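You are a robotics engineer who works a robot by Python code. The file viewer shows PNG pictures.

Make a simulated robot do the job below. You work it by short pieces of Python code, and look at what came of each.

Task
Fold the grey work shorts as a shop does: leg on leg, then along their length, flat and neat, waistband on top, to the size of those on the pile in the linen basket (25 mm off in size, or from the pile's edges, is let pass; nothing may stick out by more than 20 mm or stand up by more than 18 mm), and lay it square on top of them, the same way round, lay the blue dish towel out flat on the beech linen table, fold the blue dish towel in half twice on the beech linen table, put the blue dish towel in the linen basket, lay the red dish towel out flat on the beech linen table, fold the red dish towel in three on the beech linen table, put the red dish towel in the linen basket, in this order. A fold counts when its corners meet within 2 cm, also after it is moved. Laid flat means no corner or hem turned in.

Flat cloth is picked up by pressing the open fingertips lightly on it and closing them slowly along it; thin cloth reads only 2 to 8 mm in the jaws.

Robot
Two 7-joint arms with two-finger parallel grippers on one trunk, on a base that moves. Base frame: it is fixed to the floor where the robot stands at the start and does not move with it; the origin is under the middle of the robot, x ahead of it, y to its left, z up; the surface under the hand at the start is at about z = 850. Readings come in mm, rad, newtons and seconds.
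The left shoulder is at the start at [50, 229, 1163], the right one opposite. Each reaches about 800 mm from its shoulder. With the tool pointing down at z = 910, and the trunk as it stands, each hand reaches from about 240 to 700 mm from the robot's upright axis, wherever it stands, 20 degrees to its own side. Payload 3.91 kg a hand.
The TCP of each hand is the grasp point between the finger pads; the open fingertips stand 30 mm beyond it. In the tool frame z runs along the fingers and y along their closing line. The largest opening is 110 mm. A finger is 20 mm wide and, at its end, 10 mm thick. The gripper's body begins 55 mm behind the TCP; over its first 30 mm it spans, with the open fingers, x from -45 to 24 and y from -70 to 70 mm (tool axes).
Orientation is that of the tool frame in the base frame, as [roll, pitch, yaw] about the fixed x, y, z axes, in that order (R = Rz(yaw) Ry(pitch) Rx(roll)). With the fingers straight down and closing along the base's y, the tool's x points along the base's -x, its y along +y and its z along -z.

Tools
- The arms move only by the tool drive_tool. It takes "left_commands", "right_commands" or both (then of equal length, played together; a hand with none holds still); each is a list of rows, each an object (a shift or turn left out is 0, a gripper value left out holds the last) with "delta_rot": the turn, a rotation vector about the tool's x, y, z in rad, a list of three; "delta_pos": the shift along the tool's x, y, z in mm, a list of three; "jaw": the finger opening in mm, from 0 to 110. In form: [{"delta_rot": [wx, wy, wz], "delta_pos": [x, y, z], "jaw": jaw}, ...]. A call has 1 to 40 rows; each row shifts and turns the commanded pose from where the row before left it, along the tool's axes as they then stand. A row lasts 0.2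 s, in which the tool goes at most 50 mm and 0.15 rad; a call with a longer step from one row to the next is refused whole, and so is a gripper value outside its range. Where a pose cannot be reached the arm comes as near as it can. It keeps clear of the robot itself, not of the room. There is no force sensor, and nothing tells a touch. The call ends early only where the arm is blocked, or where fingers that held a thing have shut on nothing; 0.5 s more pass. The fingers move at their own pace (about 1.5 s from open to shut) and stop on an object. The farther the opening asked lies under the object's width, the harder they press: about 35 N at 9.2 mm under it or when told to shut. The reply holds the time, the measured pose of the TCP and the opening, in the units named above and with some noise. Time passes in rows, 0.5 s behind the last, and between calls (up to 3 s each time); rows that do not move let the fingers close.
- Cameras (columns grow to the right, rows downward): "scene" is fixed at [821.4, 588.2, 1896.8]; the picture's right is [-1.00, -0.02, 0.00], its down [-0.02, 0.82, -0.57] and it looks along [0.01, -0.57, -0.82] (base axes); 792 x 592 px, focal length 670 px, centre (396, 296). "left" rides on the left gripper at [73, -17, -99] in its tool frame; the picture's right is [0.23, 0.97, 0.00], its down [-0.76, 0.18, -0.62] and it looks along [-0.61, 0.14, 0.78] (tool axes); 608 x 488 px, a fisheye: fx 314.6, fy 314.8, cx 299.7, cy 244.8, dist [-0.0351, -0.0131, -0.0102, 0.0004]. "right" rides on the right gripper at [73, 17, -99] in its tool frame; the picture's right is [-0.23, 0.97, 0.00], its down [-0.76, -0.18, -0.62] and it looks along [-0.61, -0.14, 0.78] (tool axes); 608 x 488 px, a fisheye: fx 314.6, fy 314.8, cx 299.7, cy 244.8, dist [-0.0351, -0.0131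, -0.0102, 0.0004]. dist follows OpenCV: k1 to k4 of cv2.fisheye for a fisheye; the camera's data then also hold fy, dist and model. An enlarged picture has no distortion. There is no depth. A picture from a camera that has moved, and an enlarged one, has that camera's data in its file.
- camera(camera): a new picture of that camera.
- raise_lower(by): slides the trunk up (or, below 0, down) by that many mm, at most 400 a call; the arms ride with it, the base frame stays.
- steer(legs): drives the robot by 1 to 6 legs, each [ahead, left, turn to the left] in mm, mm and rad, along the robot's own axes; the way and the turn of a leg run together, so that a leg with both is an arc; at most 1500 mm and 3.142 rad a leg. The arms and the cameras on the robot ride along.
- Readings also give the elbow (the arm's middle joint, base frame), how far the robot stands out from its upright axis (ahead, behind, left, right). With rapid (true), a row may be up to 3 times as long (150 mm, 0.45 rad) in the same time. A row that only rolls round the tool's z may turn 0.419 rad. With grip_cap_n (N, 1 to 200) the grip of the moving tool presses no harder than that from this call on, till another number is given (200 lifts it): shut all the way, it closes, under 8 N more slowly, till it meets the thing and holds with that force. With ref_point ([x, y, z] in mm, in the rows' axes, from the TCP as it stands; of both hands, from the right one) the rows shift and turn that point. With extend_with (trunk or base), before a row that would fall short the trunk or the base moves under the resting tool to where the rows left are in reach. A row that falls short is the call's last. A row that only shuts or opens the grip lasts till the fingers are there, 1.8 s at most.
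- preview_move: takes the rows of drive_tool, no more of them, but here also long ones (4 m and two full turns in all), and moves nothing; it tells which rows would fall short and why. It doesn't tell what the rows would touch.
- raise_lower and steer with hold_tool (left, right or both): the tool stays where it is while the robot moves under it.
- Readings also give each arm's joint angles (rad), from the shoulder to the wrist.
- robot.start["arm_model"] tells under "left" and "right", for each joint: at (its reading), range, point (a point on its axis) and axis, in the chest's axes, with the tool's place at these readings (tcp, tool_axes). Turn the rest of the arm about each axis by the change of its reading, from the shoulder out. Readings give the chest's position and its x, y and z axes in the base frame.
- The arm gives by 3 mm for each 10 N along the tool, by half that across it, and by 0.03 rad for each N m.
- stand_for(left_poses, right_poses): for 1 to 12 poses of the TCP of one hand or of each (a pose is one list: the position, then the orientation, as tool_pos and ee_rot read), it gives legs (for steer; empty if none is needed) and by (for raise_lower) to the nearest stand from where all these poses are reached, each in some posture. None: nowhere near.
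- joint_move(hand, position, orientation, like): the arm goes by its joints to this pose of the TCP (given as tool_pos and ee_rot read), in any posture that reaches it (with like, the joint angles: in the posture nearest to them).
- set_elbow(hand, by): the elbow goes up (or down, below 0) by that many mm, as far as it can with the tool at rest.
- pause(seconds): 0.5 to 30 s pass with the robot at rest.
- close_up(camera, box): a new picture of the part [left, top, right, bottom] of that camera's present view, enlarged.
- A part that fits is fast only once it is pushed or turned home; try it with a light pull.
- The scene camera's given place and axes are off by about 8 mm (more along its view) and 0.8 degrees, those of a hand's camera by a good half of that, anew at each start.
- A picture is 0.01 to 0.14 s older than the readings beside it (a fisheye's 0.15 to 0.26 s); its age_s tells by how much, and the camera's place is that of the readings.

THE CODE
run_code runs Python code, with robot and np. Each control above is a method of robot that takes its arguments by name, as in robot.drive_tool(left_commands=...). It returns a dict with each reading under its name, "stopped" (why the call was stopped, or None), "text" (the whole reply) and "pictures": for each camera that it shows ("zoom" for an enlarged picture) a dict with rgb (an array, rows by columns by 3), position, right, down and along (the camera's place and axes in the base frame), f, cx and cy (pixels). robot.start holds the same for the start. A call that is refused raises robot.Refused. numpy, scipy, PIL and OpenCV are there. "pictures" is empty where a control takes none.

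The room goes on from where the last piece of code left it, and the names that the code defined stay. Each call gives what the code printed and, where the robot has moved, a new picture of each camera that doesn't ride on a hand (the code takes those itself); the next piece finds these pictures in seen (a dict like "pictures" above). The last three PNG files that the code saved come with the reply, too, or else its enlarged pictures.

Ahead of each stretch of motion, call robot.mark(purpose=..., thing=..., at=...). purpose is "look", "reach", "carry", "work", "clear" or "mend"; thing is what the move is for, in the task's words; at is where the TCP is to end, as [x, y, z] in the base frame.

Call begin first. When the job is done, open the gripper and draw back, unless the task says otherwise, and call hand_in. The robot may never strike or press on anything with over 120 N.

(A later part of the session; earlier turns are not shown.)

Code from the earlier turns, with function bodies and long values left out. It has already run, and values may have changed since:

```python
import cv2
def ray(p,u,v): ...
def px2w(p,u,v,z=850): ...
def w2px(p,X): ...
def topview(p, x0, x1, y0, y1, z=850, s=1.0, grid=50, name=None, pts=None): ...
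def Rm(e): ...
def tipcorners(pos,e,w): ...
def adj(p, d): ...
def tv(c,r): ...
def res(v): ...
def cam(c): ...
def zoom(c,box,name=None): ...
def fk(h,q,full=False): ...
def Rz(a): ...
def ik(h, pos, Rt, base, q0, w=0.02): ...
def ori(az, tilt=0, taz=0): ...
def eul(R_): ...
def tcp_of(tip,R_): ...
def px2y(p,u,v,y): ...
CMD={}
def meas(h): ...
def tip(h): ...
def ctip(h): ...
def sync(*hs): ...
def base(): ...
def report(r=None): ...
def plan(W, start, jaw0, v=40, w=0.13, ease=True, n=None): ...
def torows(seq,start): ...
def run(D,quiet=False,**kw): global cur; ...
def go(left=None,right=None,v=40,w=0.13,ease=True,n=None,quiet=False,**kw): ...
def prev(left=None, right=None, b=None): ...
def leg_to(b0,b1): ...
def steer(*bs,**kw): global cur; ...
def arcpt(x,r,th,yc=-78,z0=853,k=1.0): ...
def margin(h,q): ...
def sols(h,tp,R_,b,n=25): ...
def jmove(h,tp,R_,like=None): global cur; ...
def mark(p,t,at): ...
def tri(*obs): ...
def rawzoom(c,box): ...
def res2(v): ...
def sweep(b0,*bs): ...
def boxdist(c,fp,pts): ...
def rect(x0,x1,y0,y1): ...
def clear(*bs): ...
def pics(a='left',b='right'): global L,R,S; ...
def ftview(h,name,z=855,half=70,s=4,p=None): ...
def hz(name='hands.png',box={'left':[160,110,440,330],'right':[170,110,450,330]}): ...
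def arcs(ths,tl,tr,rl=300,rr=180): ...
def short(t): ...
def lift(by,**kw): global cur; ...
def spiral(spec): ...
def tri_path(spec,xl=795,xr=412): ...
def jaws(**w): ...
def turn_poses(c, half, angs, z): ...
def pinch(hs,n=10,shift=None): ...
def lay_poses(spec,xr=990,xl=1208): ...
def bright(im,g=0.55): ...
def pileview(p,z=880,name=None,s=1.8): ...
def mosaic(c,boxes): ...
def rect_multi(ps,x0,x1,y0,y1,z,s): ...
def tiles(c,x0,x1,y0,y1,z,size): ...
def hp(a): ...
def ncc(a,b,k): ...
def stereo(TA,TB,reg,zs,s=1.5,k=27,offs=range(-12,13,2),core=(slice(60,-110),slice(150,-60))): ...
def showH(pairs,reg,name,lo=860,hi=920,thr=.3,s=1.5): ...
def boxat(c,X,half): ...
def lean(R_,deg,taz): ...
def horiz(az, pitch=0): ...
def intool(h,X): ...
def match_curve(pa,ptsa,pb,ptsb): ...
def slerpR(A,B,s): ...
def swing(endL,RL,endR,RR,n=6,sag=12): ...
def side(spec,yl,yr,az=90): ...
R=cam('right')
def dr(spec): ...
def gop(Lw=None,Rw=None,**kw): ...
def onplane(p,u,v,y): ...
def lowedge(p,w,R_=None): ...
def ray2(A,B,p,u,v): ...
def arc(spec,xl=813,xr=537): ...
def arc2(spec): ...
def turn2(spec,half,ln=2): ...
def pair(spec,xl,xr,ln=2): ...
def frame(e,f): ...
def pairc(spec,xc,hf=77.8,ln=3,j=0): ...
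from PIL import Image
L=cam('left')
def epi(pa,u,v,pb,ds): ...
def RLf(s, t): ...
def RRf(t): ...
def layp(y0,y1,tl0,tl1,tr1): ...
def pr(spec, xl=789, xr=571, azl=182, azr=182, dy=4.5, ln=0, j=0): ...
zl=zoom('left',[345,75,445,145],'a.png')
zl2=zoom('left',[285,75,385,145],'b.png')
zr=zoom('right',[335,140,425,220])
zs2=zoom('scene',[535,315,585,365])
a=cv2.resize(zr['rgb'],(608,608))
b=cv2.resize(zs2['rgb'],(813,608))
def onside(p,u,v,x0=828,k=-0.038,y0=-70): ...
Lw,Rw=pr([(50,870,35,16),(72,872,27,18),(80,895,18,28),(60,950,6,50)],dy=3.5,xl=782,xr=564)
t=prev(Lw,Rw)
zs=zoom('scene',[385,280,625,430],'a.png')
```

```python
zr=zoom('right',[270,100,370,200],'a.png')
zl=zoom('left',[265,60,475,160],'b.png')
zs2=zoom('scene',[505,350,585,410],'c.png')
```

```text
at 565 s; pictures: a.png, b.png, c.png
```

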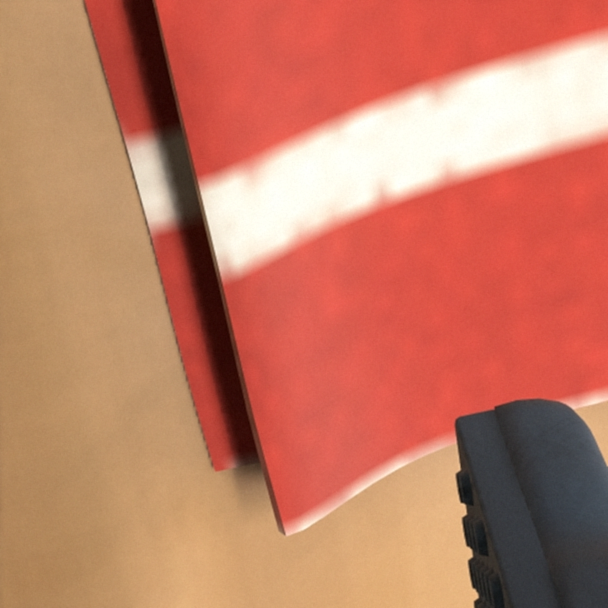

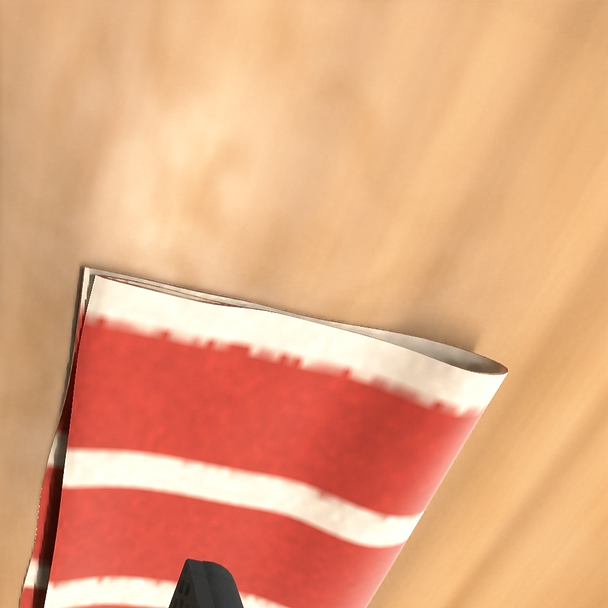

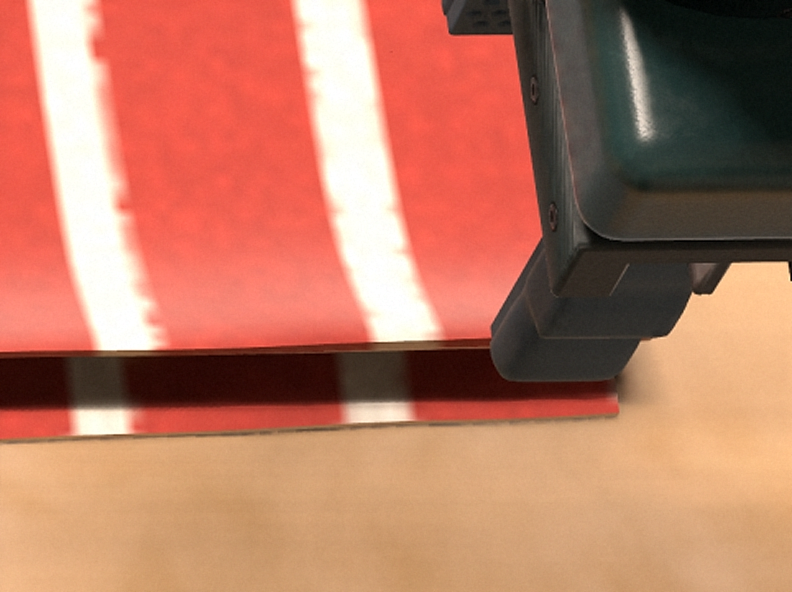

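```python
print('bottom stripe',tri((zs2,346,424),(zr,126,140)),tri((zs2,415,421),(zr,152,234)))
print('crease stripe',tri((zs2,372,343),(zr,198,180)),tri((zs2,442,340),(zr,226,278)))
print('corner',tri((zs2,618,415),(zr,215,470)))
for z in (860,870,875,880): print(z,px2w(zr,285,534,z).round(0))
print(np.array(zr['position']).round(0))
```

```text
bottom stripe (array([579.7,  54.7, 864.3]), array([0.7, 0.7])) (array([567.6,  53.9, 864.3]), array([0.7, 0.7]))
crease stripe (array([577.7,  47.7, 881.1]), array([0.4, 0.4])) (array([565.3,  46.4, 880.2]), array([0.4, 0.4]))
corner (array([532.1,  51.6, 862.9]), array([0.1, 0.1]))
860 [518.  43. 860.]
870 [523.  44. 870.]
875 [526.  44. 875.]
880 [529.  44. 880.]
[ 637.   59. 1081.]
at 565 s; pictures: none, as the robot has not moved
```

```python
mark('work','red dish towel',[552,11,883])
Lw,Rw=pr([(8,905,0,50),(5,882,0,50),(11,864,0,50),(13,853,0,50)],dy=4,xl=722,xr=551)
if gop(Lw,Rw,v=25):
    robot.pause(seconds=1.0)
    mark('clear','red dish towel',[565,-15,950])
    Lw,Rw=pr([(13,880,0,50)],dy=4,xl=722,xr=551); a,b=pr([(-15,925,0,50)],dy=4,xl=775,xr=565)
    gop(Lw+a,Rw+b,v=30)
pics()
zs=zoom('scene',[385,280,625,430],'a.png')
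```

```text
left tip [721.   16.4 855.5] err [-1.   1.4  2.5] rot 0.3 w 49.9 q [1.244, 0.267, -1.332, 1.255, -1.92, 1.611, 2.56]
right tip [552.6  10.3 856.4] err [ 1.6 -0.7  3.4] rot 0.5 w 49.9 q [1.693, 0.325, -2.075, 1.297, -1.321, 1.157, -0.726]
base [ 667.   549.   -90.7 1163.3] t 568.2 stopped None
left tip [774.4 -11.5 925.9] err [-0.6  1.5  0.9] rot 0.2 w 50.1 q [1.36, 0.358, -1.265, 1.23, -1.838, 1.719, 2.44]
right tip [566.  -16.9 925.8] err [1.  0.1 0.8] rot 0.3 w 49.9 q [1.768, 0.262, -1.995, 1.154, -1.241, 1.314, -0.81]
base [ 666.6  548.3  -90.7 1163.1] t 570.9 stopped None
at 571 s; pictures: scene, hands.png, a.png
```

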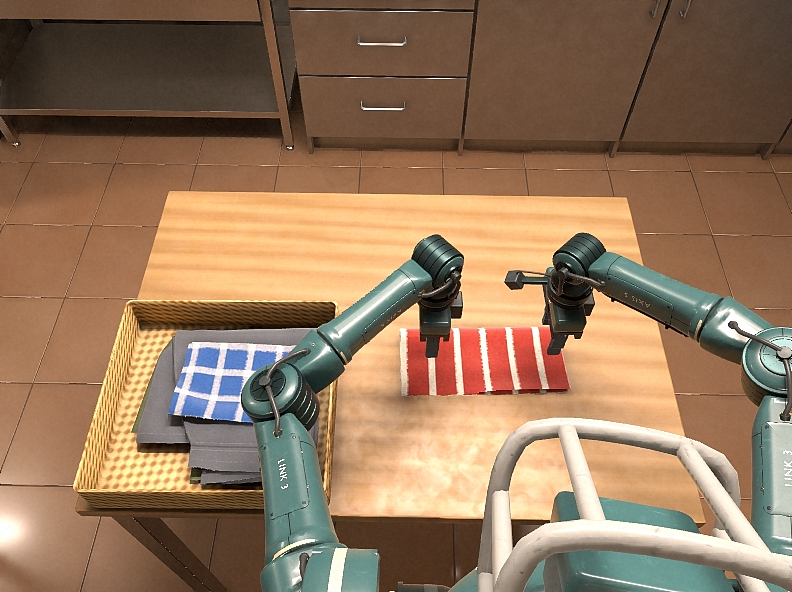

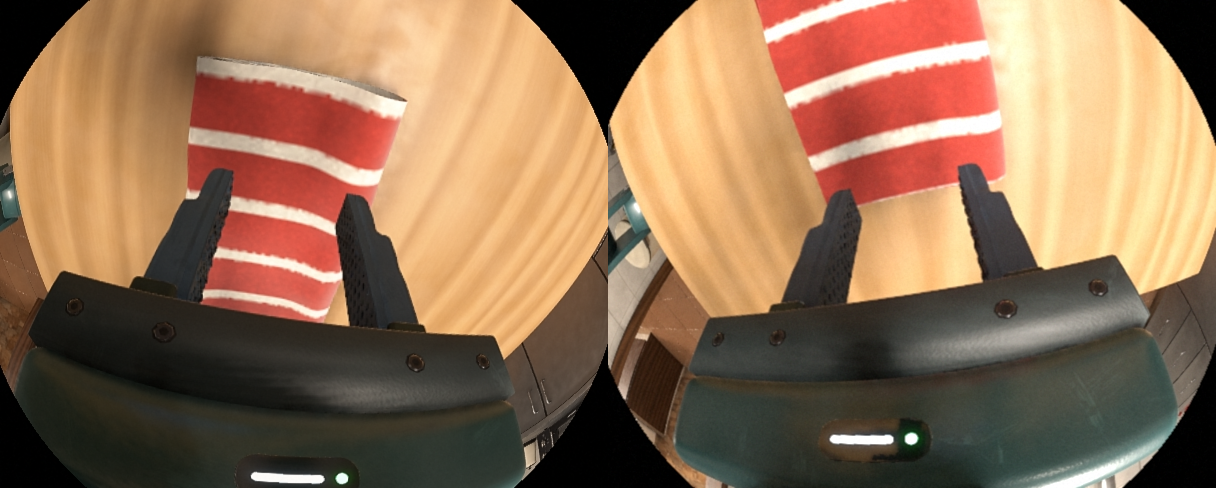

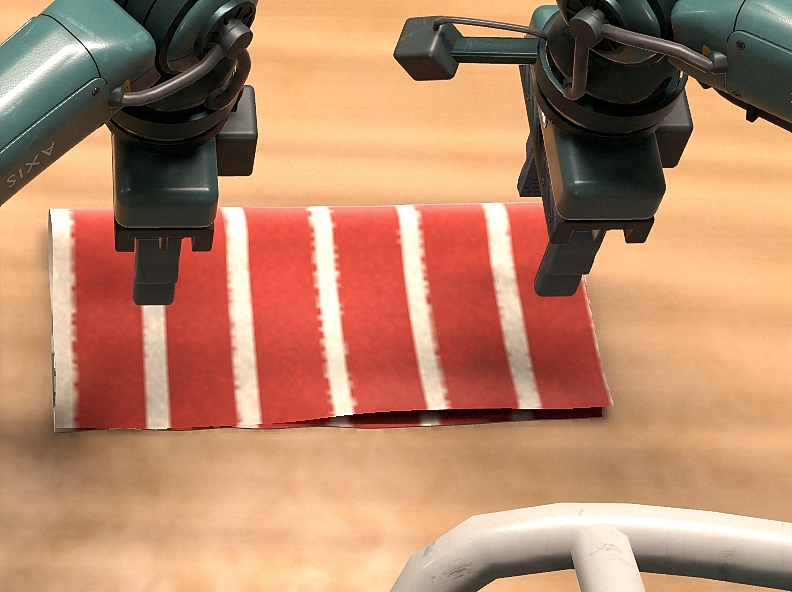

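```python
zr=zoom('right',[170,110,270,210],'a.png')
zs2=zoom('scene',[505,350,585,410],'b.png')
zl=zoom('left',[320,45,420,125],'c.png')
```

```text
at 571 s; pictures: a.png, b.png, c.png
```

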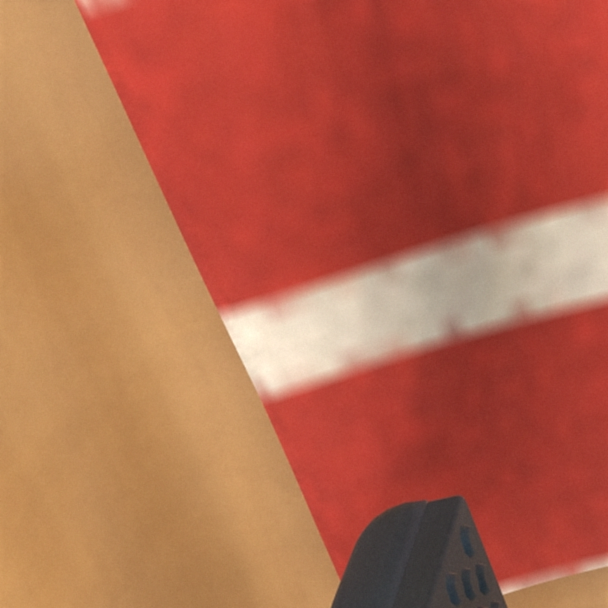

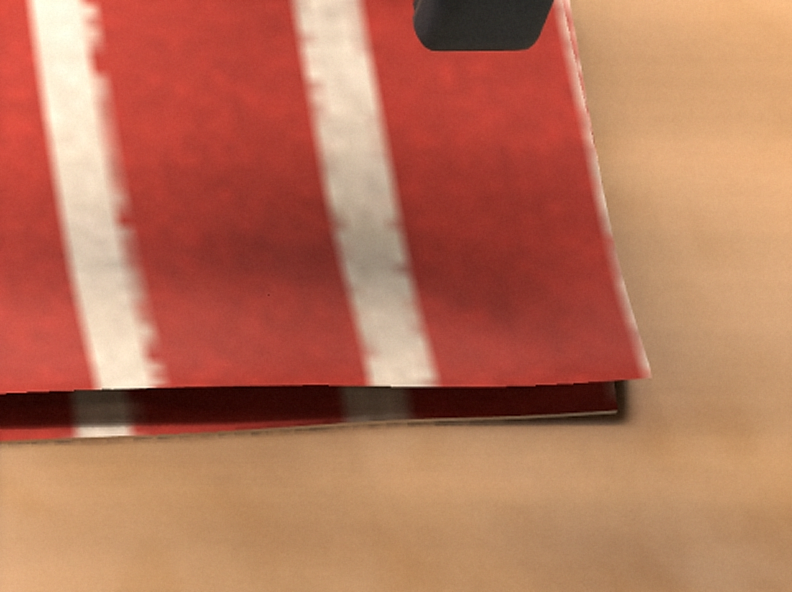

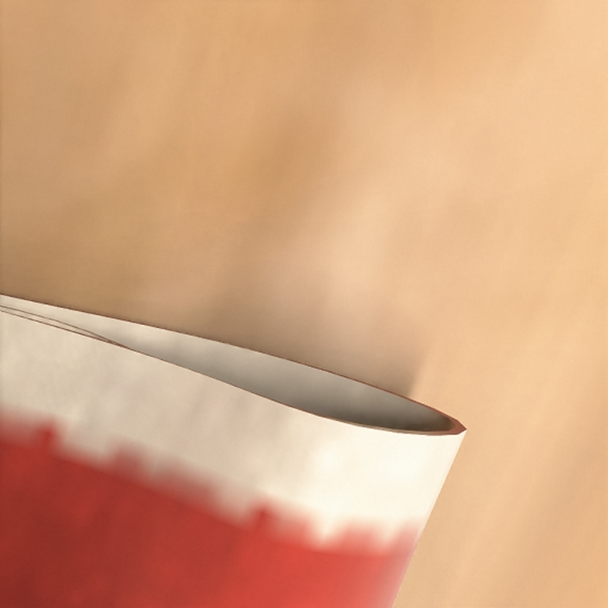

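```python
print('crease stripe',tri((zs2,370,386),(zr,220,312)),tri((zs2,440,386),(zr,264,398)))
# in the scene alone, with the shadow giving the plan position
for h in (6,9,12,15): print(h,px2w(zs2,651,377,852+h).round(1),px2w(zs2,616,411,854).round(1))
print('far fold',px2w(L,406,101,862).round(0),px2w(L,382,178,862).round(0),px2w(R,393,122,862).round(0),px2w(R,397,178,862).round(0))
Image.fromarray(np.hstack([topview(L,700,860,-110,80,z=858,s=3,grid=20),topview(R,500,660,-110,80,z=858,s=3,grid=20)])).save('b.png')
```

```text
crease stripe (array([575.7,  48.7, 867. ]), array([0.3, 0.3])) (array([563.4,  48.1, 866.1]), array([0.1, 0.1]))
6 [524.   41.6 858. ] [530.   46.3 854. ]
9 [524.9  43.1 861. ] [530.   46.3 854. ]
12 [525.7  44.7 864. ] [530.   46.3 854. ]
15 [526.6  46.3 867. ] [530.   46.3 854. ]
far fold [827. -71. 862.] [771. -76. 862.] [574. -80. 862.] [532. -80. 862.]
at 571 s; pictures: b.png
```

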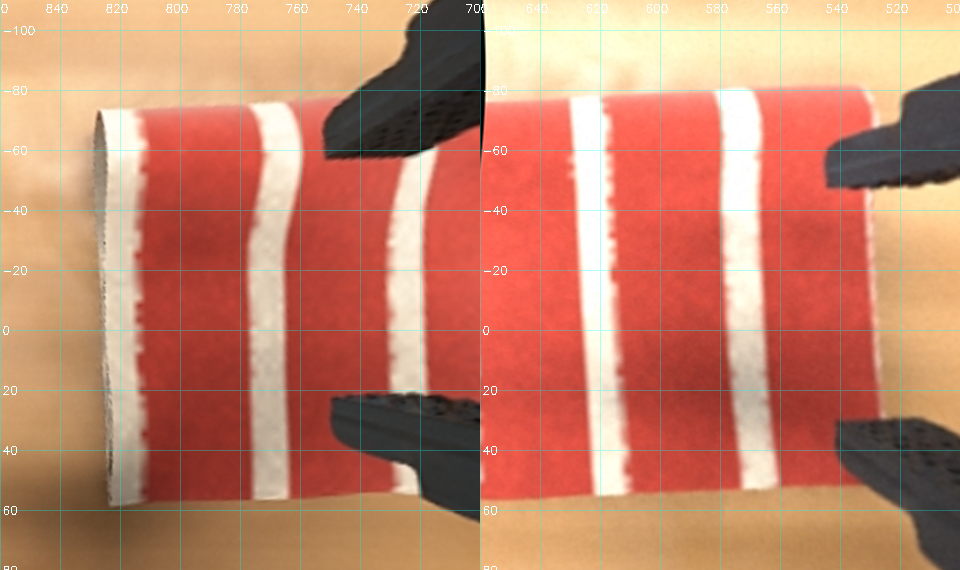

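```python
mark('reach','red dish towel',[785,-36,883])
Lw,Rw=pr([(-36,885,0,50),(-38,868,0,50),(-38,852.5,0,50)],dy=3.5,xl=785.5,xr=570)
ok=gop(Lw,Rw,v=25)
if ok:
    mark('carry','red dish towel',[785,-20,1075])
    pinch(['left','right'])
pics()
zs=zoom('scene',[385,280,625,430],'a.png')
zl=zoom('left',[200,40,400,200],'b.png')
```

```text
left tip [784.6 -34.5 857.1] err [-0.9  1.8  4.6] rot 0.4 w 50.4 q [1.278, 0.307, -1.312, 1.047, -1.901, 1.571, 2.321]
right tip [571.6 -40.  858.7] err [ 1.6 -0.2  6.2] rot 0.7 w 49.9 q [1.606, 0.161, -2.009, 0.929, -1.278, 1.243, -0.904]
base [ 666.8  550.1  -90.7 1163.6] t 572.1 stopped None
left tip [784.5 -35.1 857.3] err [-1.   1.2  4.8] rot 0.5 w 6.9 q [1.278, 0.311, -1.307, 1.049, -1.895, 1.569, 2.318]
right tip [571.6 -41.7 858.9] err [ 1.6 -2.   6.4] rot 0.6 w 0.0 q [1.606, 0.157, -2.007, 0.92, -1.278, 1.248, -0.911]
base [ 666.9  549.2  -90.7 1163.3] t 586.0 stopped None
at 586 s; pictures: scene, hands.png, a.png, b.png
```

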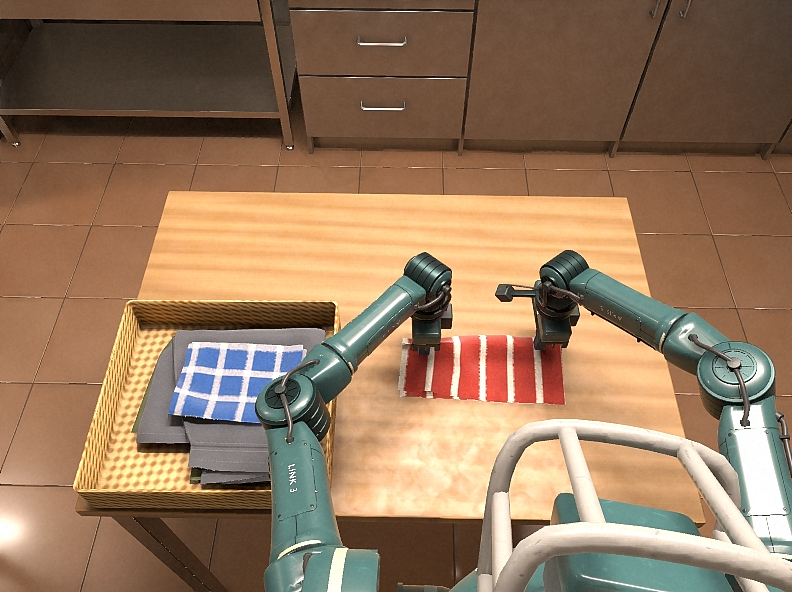

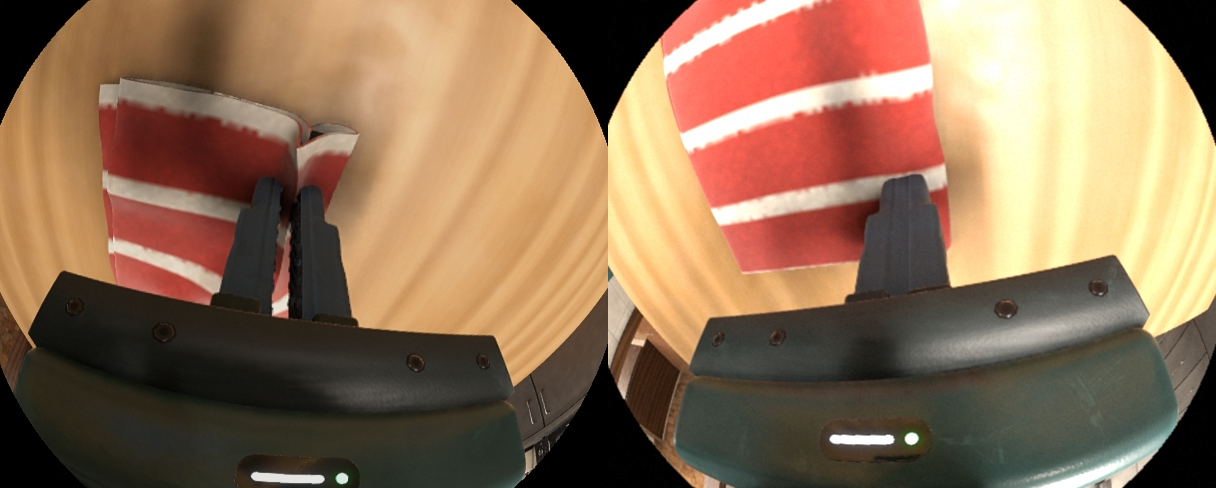

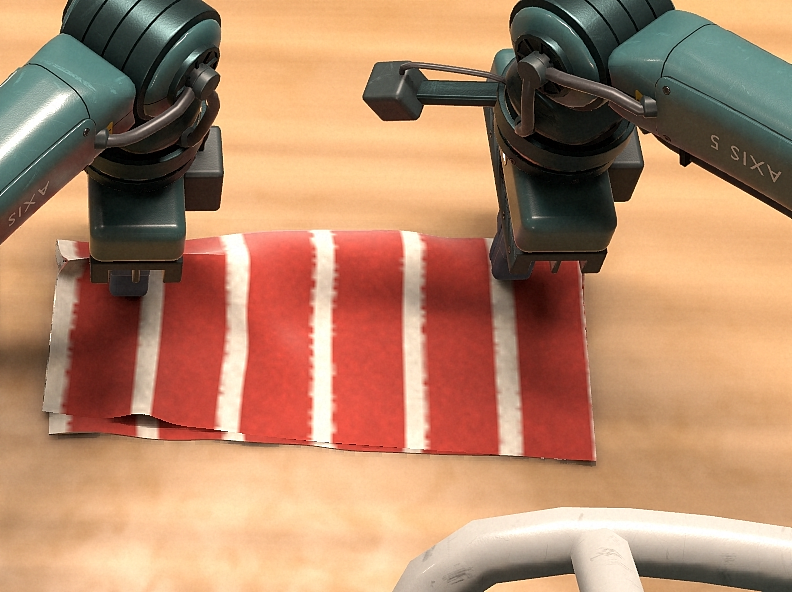

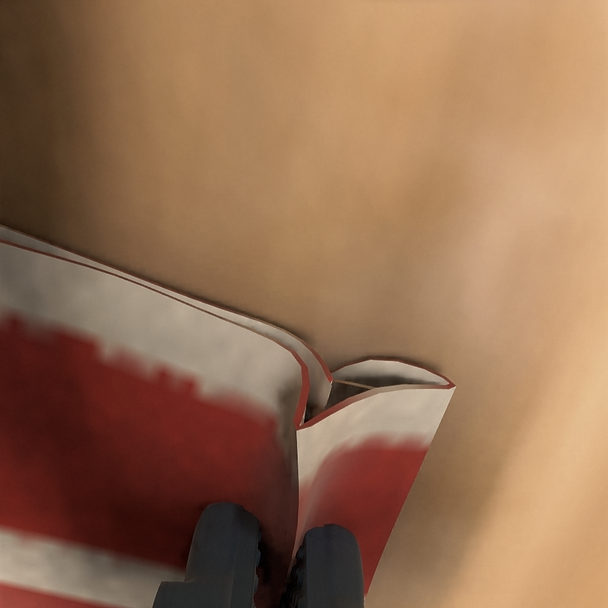

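```python
mark('mend','red dish towel',[785,-36,883])
D={h:[(CMD[h][0],CMD[h][1],w_) for w_ in (8,15,22,29,36,43,50,50)] for h in ('left','right')}
run(D)
pics()
zs=zoom('scene',[385,280,625,430],'a.png')
zl=zoom('left',[200,40,440,200],'b.png')
```

```text
left tip [784.4 -34.5 856.5] err [-1.1  1.8  4. ] rot 0.5 w 49.2 q [1.278, 0.309, -1.311, 1.052, -1.901, 1.567, 2.323]
right tip [571.7 -39.8 858.5] err [ 1.7 -0.   6. ] rot 0.7 w 49.9 q [1.607, 0.162, -2.009, 0.932, -1.279, 1.243, -0.901]
base [ 666.8  549.8  -90.7 1163.4] t 589.4 stopped None
at 589 s; pictures: scene, hands.png, a.png, b.png
```

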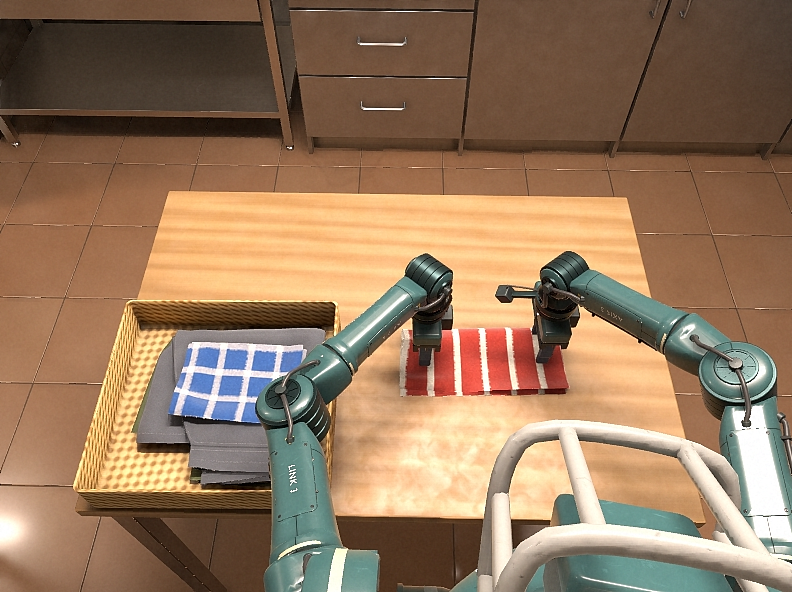

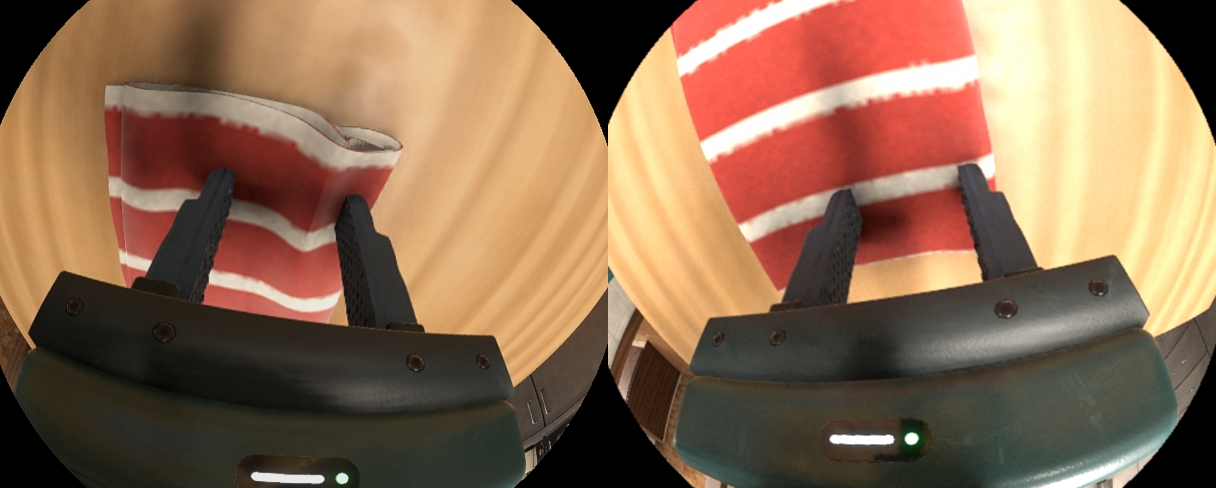

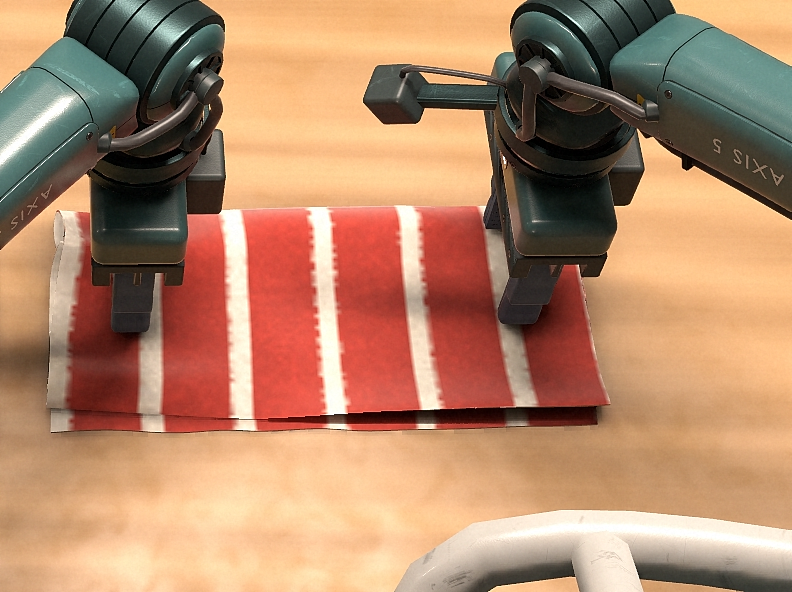

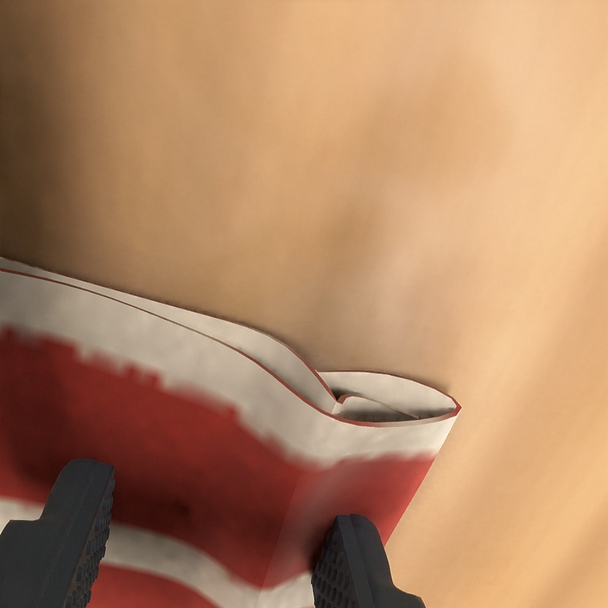

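```python
zs2=zoom('scene',[385,320,465,400],'a.png')
zl=zoom('left',[290,100,420,260],'b.png')
zr=zoom('right',[330,90,420,260],'c.png')
```

```text
at 589 s; pictures: a.png, b.png, c.png
```

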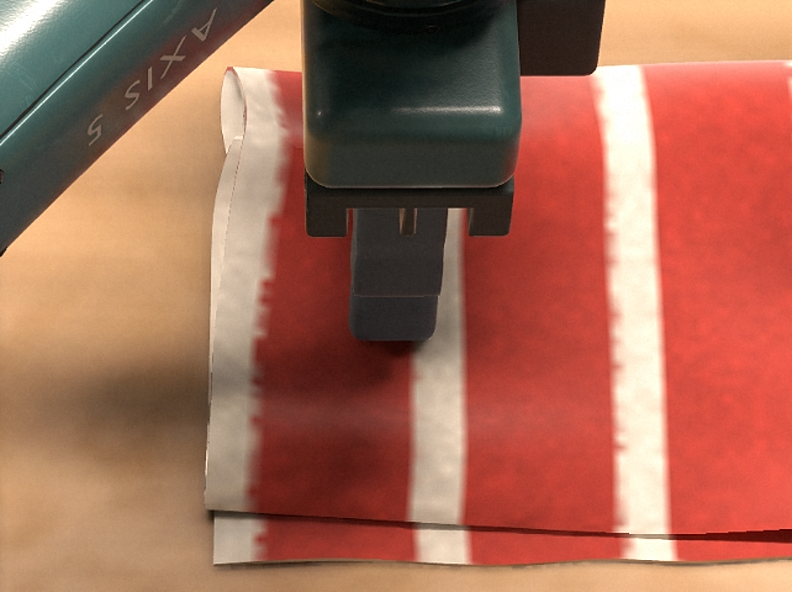

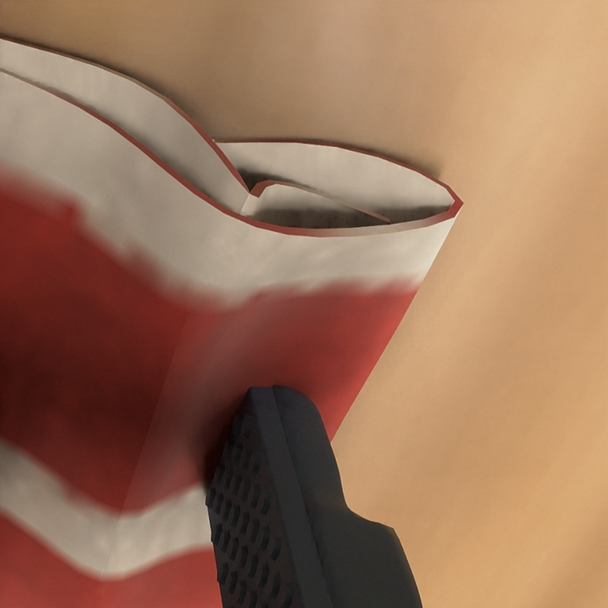

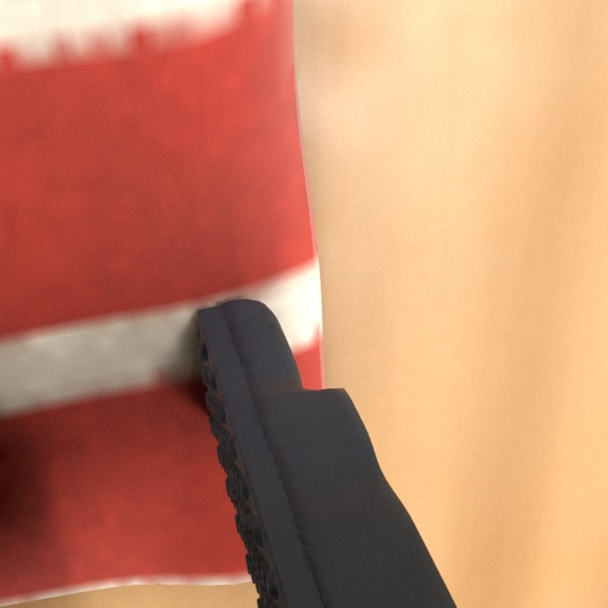

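```python
print('crest',tri((zs2,244,130),(zl,235,215)),'wrap',tri((zs2,232,67),(zl,462,203)),'bottom kink',tri((zs2,227,150),(zl,215,140)))
for z in (864,868,872): print(z,px2w(zl,235,215,z).round(0),px2w(zl,108,577,z).round(0),px2w(zl,118,515,z).round(0))
print('wrap',px2w(zl,462,203,860).round(0),px2w(zl,330,445,858).round(0))
print('crease',px2w(L,125,85,860).round(0),'hem',px2w(L,106,86,856).round(0))
```

```text
crest (array([817.2, -49. , 868.7]), array([2.7, 2.7])) wrap (array([819.2, -83.1, 844.6]), array([1.7, 1.7])) bottom kink (array([822.2, -45.3, 864.9]), array([3.5, 3.5]))
864 [818. -48. 864.] [763. -48. 864.] [774. -47. 864.]
868 [819. -47. 868.] [766. -47. 868.] [777. -46. 868.]
872 [820. -46. 872.] [769. -46. 872.] [780. -45. 872.]
wrap [824. -74. 860.] [788. -73. 858.]
crease [827.  45. 860.] hem [826.  58. 856.]
at 589 s; pictures: none, as the robot has not moved
```

```python
RLv=ori(182)
mark('mend','red dish towel',[797,-68,883])
gop([([787,-40,884],RLv,50),([797,-80,884],RLv,50),([797,-80,872],RLv,50),([797,-75,862],RLv,50),([797,-69,857],RLv,50),([797,-66,852.5],RLv,50)],None,v=16)
robot.pause(seconds=0.8)
gop([([797,-66,872],RLv,50),([786,-38,885],lean(RLv,3,-90),50)],None,v=22)
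pics()
zs=zoom('scene',[385,280,625,430],'a.png')
zl=zoom('left',[120,30,440,200],'b.png')
```

```text
left tip [796.2 -63.8 856.3] err [-0.8  2.2  3.8] rot 0.3 w 49.5 q [1.312, 0.234, -1.311, 0.829, -1.892, 1.539, 2.185]
right tip [571.6 -40.3 858.5] err [ 1.6 -0.5  6. ] rot 0.7 w 49.9 q [1.607, 0.162, -2.009, 0.934, -1.279, 1.243, -0.901]
base [ 666.9  549.4  -90.7 1163.5] t 591.5 stopped None
left tip [786.  -34.7 886.4] err [-0.   3.3  1.4] rot 0.2 w 49.7 q [1.316, 0.351, -1.304, 1.148, -1.901, 1.597, 2.375]
right tip [571.7 -40.3 858.4] err [ 1.7 -0.5  5.9] rot 0.7 w 49.9 q [1.607, 0.162, -2.009, 0.934, -1.279, 1.243, -0.901]
base [ 667.1  549.1  -90.7 1163.5] t 593.7 stopped None
at 594 s; pictures: scene, hands.png, a.png, b.png
```

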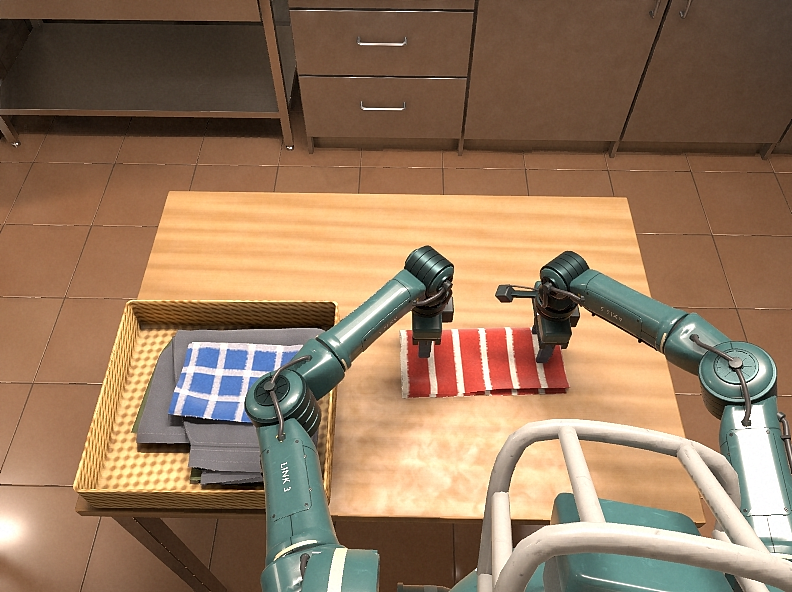

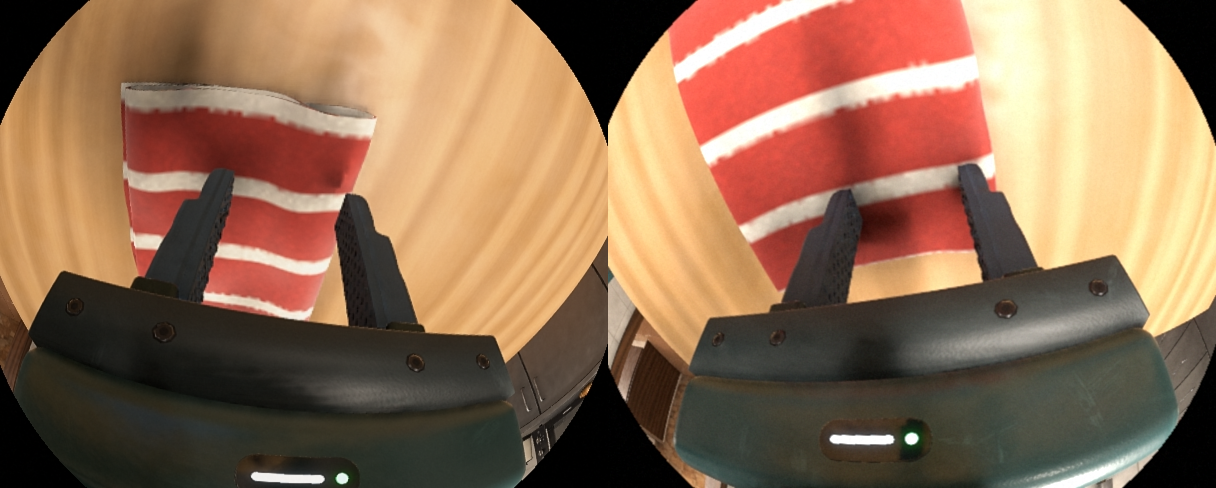

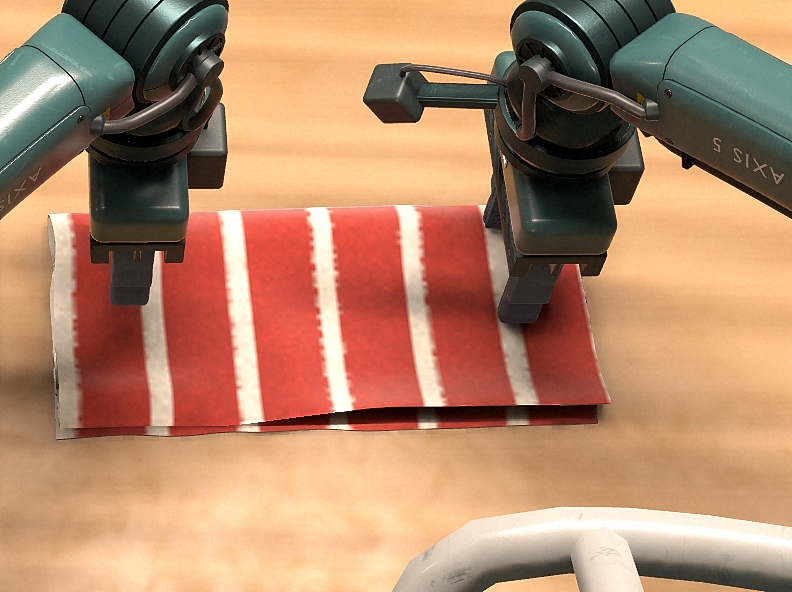

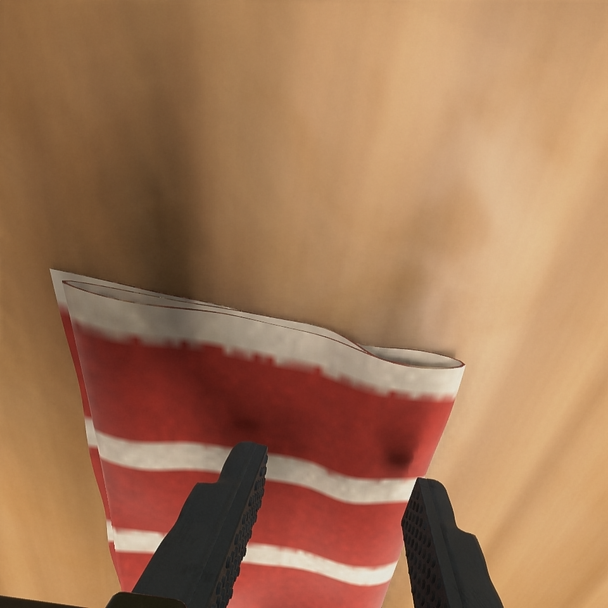

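```python
mark('mend','red dish towel',[785,-10,882])
ok=gop([([785.5,-33,868],lean(RLv,3,-90),50),([785.5,-33,851.5],lean(RLv,3,-90),50)],[([570,-39.8,852.5],lean(RLv,2,-90),50),([570,-39.8,852],lean(RLv,3.3,-90),50)],v=14)
D={}
n=10
for h,t0 in (('left',3),('right',3.3)):
    p=ctip(h); D[h]=[]
    for i in list(range(1,n+1))+[n]:
        s=i/n; R_=lean(RLv,t0+2.7*s,-90); D[h].append((tcp_of(p+[0,22*s,0],R_),R_,50*(1-s)))
if ok: run(D)
pics()
zs=zoom('scene',[385,280,625,430],'a.png')
zl=zoom('left',[100,30,420,200],'b.png')
```

```text
left tip [785.3 -30.7 857. ] err [-0.2  2.3  5.5] rot 0.3 w 49.7 q [1.269, 0.347, -1.321, 1.138, -1.923, 1.548, 2.374]
right tip [571.6 -40.3 858.2] err [ 1.6 -0.5  6.2] rot 0.5 w 49.9 q [1.627, 0.192, -2.026, 1.019, -1.325, 1.182, -0.836]
base [ 667.1  549.5  -90.7 1163.7] t 595.0 stopped None
left tip [783.9 -10.4 857.3] err [-1.6  0.6  5.8] rot 0.3 w 8.1 q [1.241, 0.429, -1.325, 1.337, -1.963, 1.532, 2.484]
right tip [572.  -19.8 856.9] err [ 2.  -2.   4.9] rot 0.5 w 3.9 q [1.689, 0.255, -2.084, 1.225, -1.372, 1.091, -0.702]
base [ 666.6  549.1  -90.7 1162.3] t 597.4 stopped None
at 597 s; pictures: scene, hands.png, a.png, b.png
```

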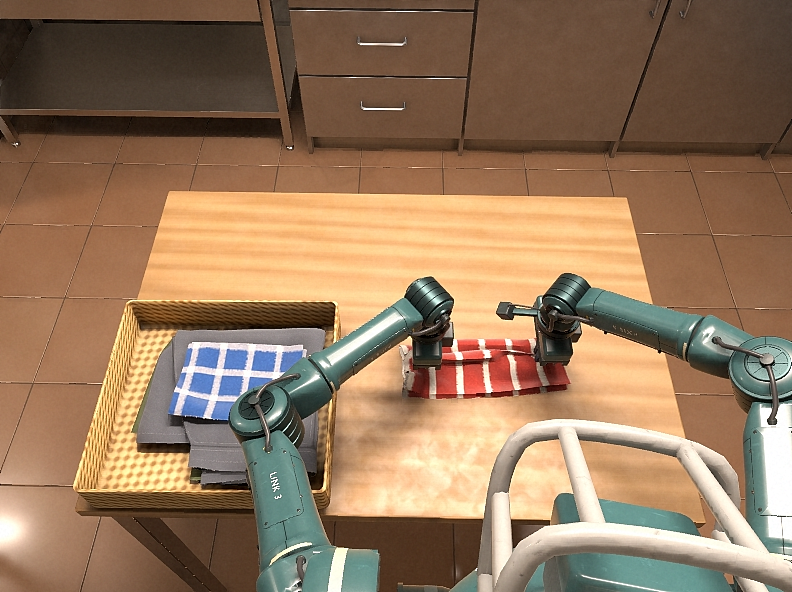

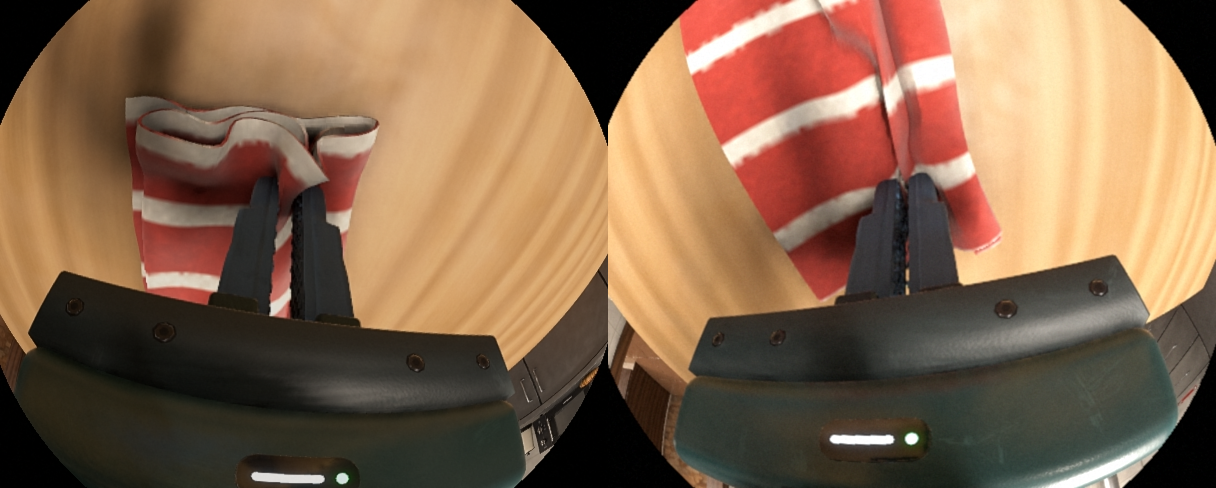

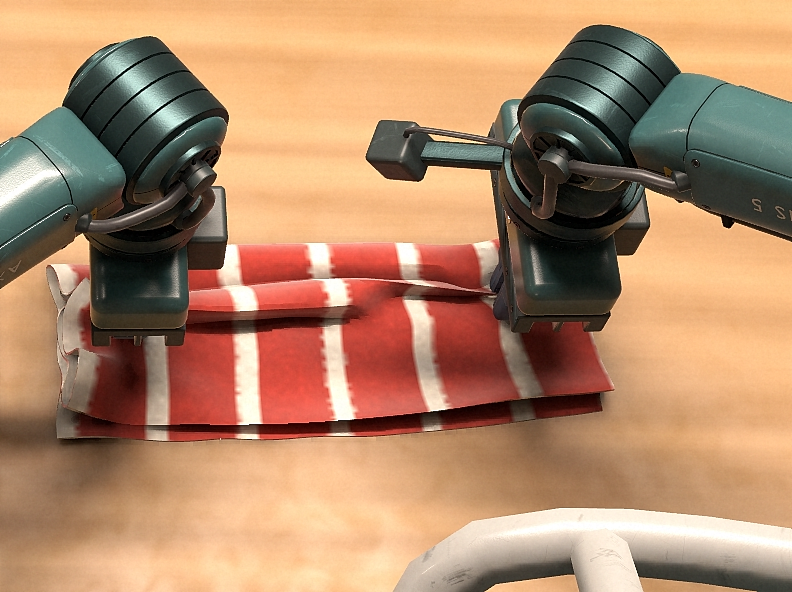

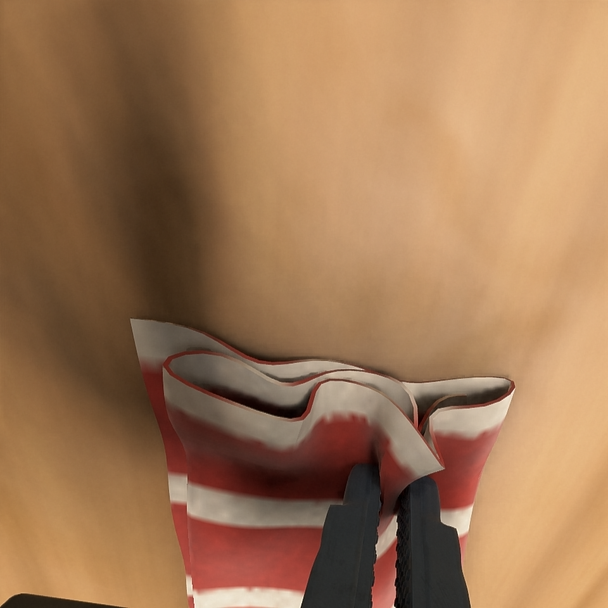

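```python
zr=zoom('right',[230,60,420,270],'a.png')
zs2=zoom('scene',[495,325,585,410],'b.png')
Image.fromarray(np.hstack([ftview('left',None,z=858,half=90,s=3.3,p=L),ftview('right',None,z=858,half=90,s=3.3,p=R)])).save('c.png')
```

```text
at 597 s; pictures: a.png, b.png, c.png
```

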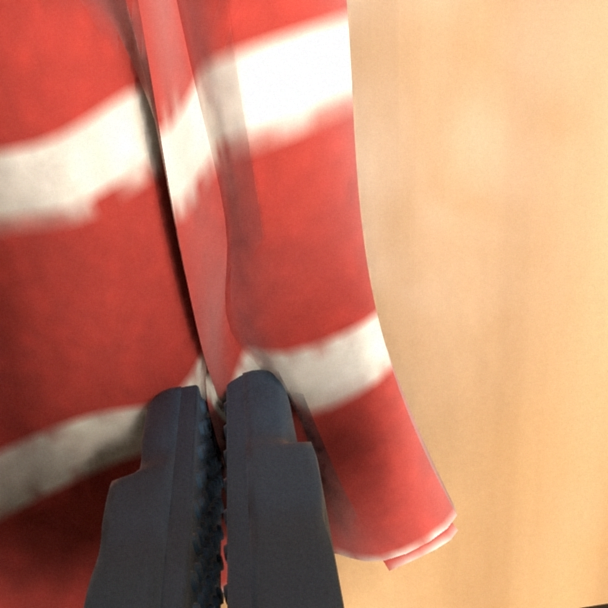

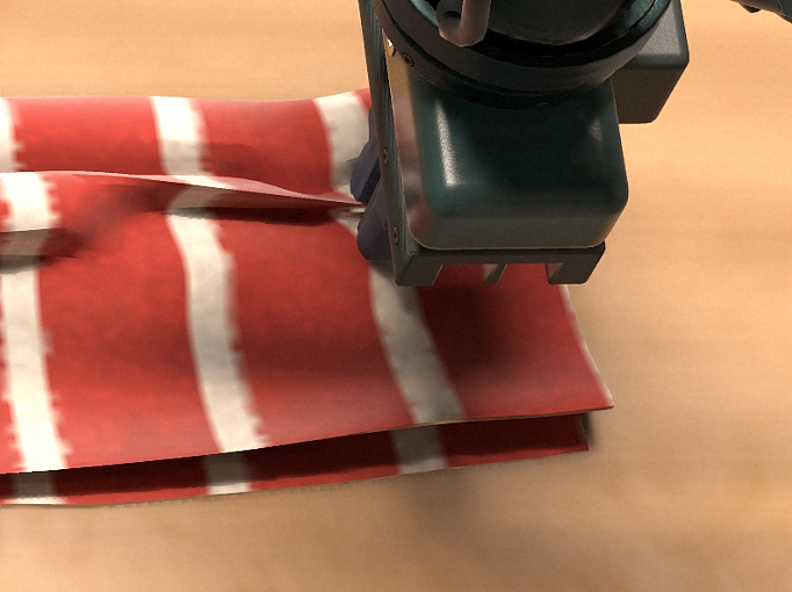

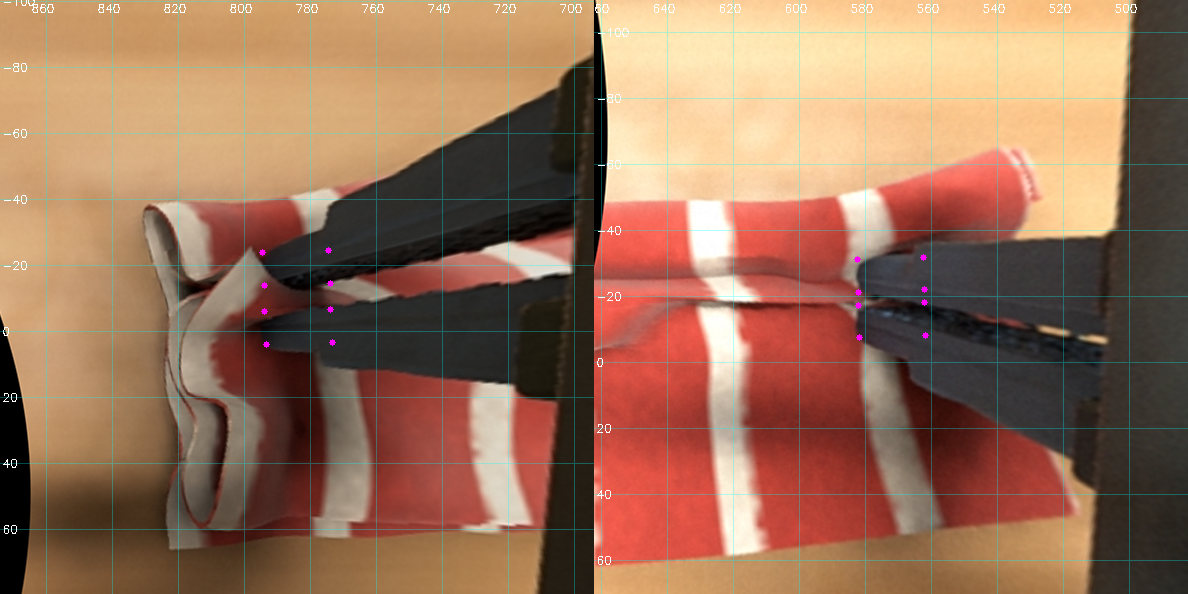

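```python
mark('carry','red dish towel',[785,15,938])
Rt=lean(RLv,4,-90)
gop([([785.5,-8,872],Rt,0),([786,14,906],Rt,0)],[([570,-15,872],Rt,0),([569.5,7,906],Rt,0)],v=14)
pics()
zs=zoom('scene',[385,280,625,430],'a.png')
zr=zoom('right',[180,60,420,290],'b.png')
```

```text
left tip [785.7  15.9 907.1] err [-0.3  1.9  1.1] rot 0.3 w 3.9 q [1.299, 0.482, -1.279, 1.475, -1.88, 1.663, 2.552]
right tip [571.2   6.7 907.6] err [ 1.7 -0.3  1.6] rot 0.2 w 2.3 q [1.798, 0.319, -2.046, 1.368, -1.323, 1.189, -0.653]
base [ 666.7  548.1  -90.7 1162.3] t 599.2 stopped None
at 599 s; pictures: scene, hands.png, a.png, b.png
```

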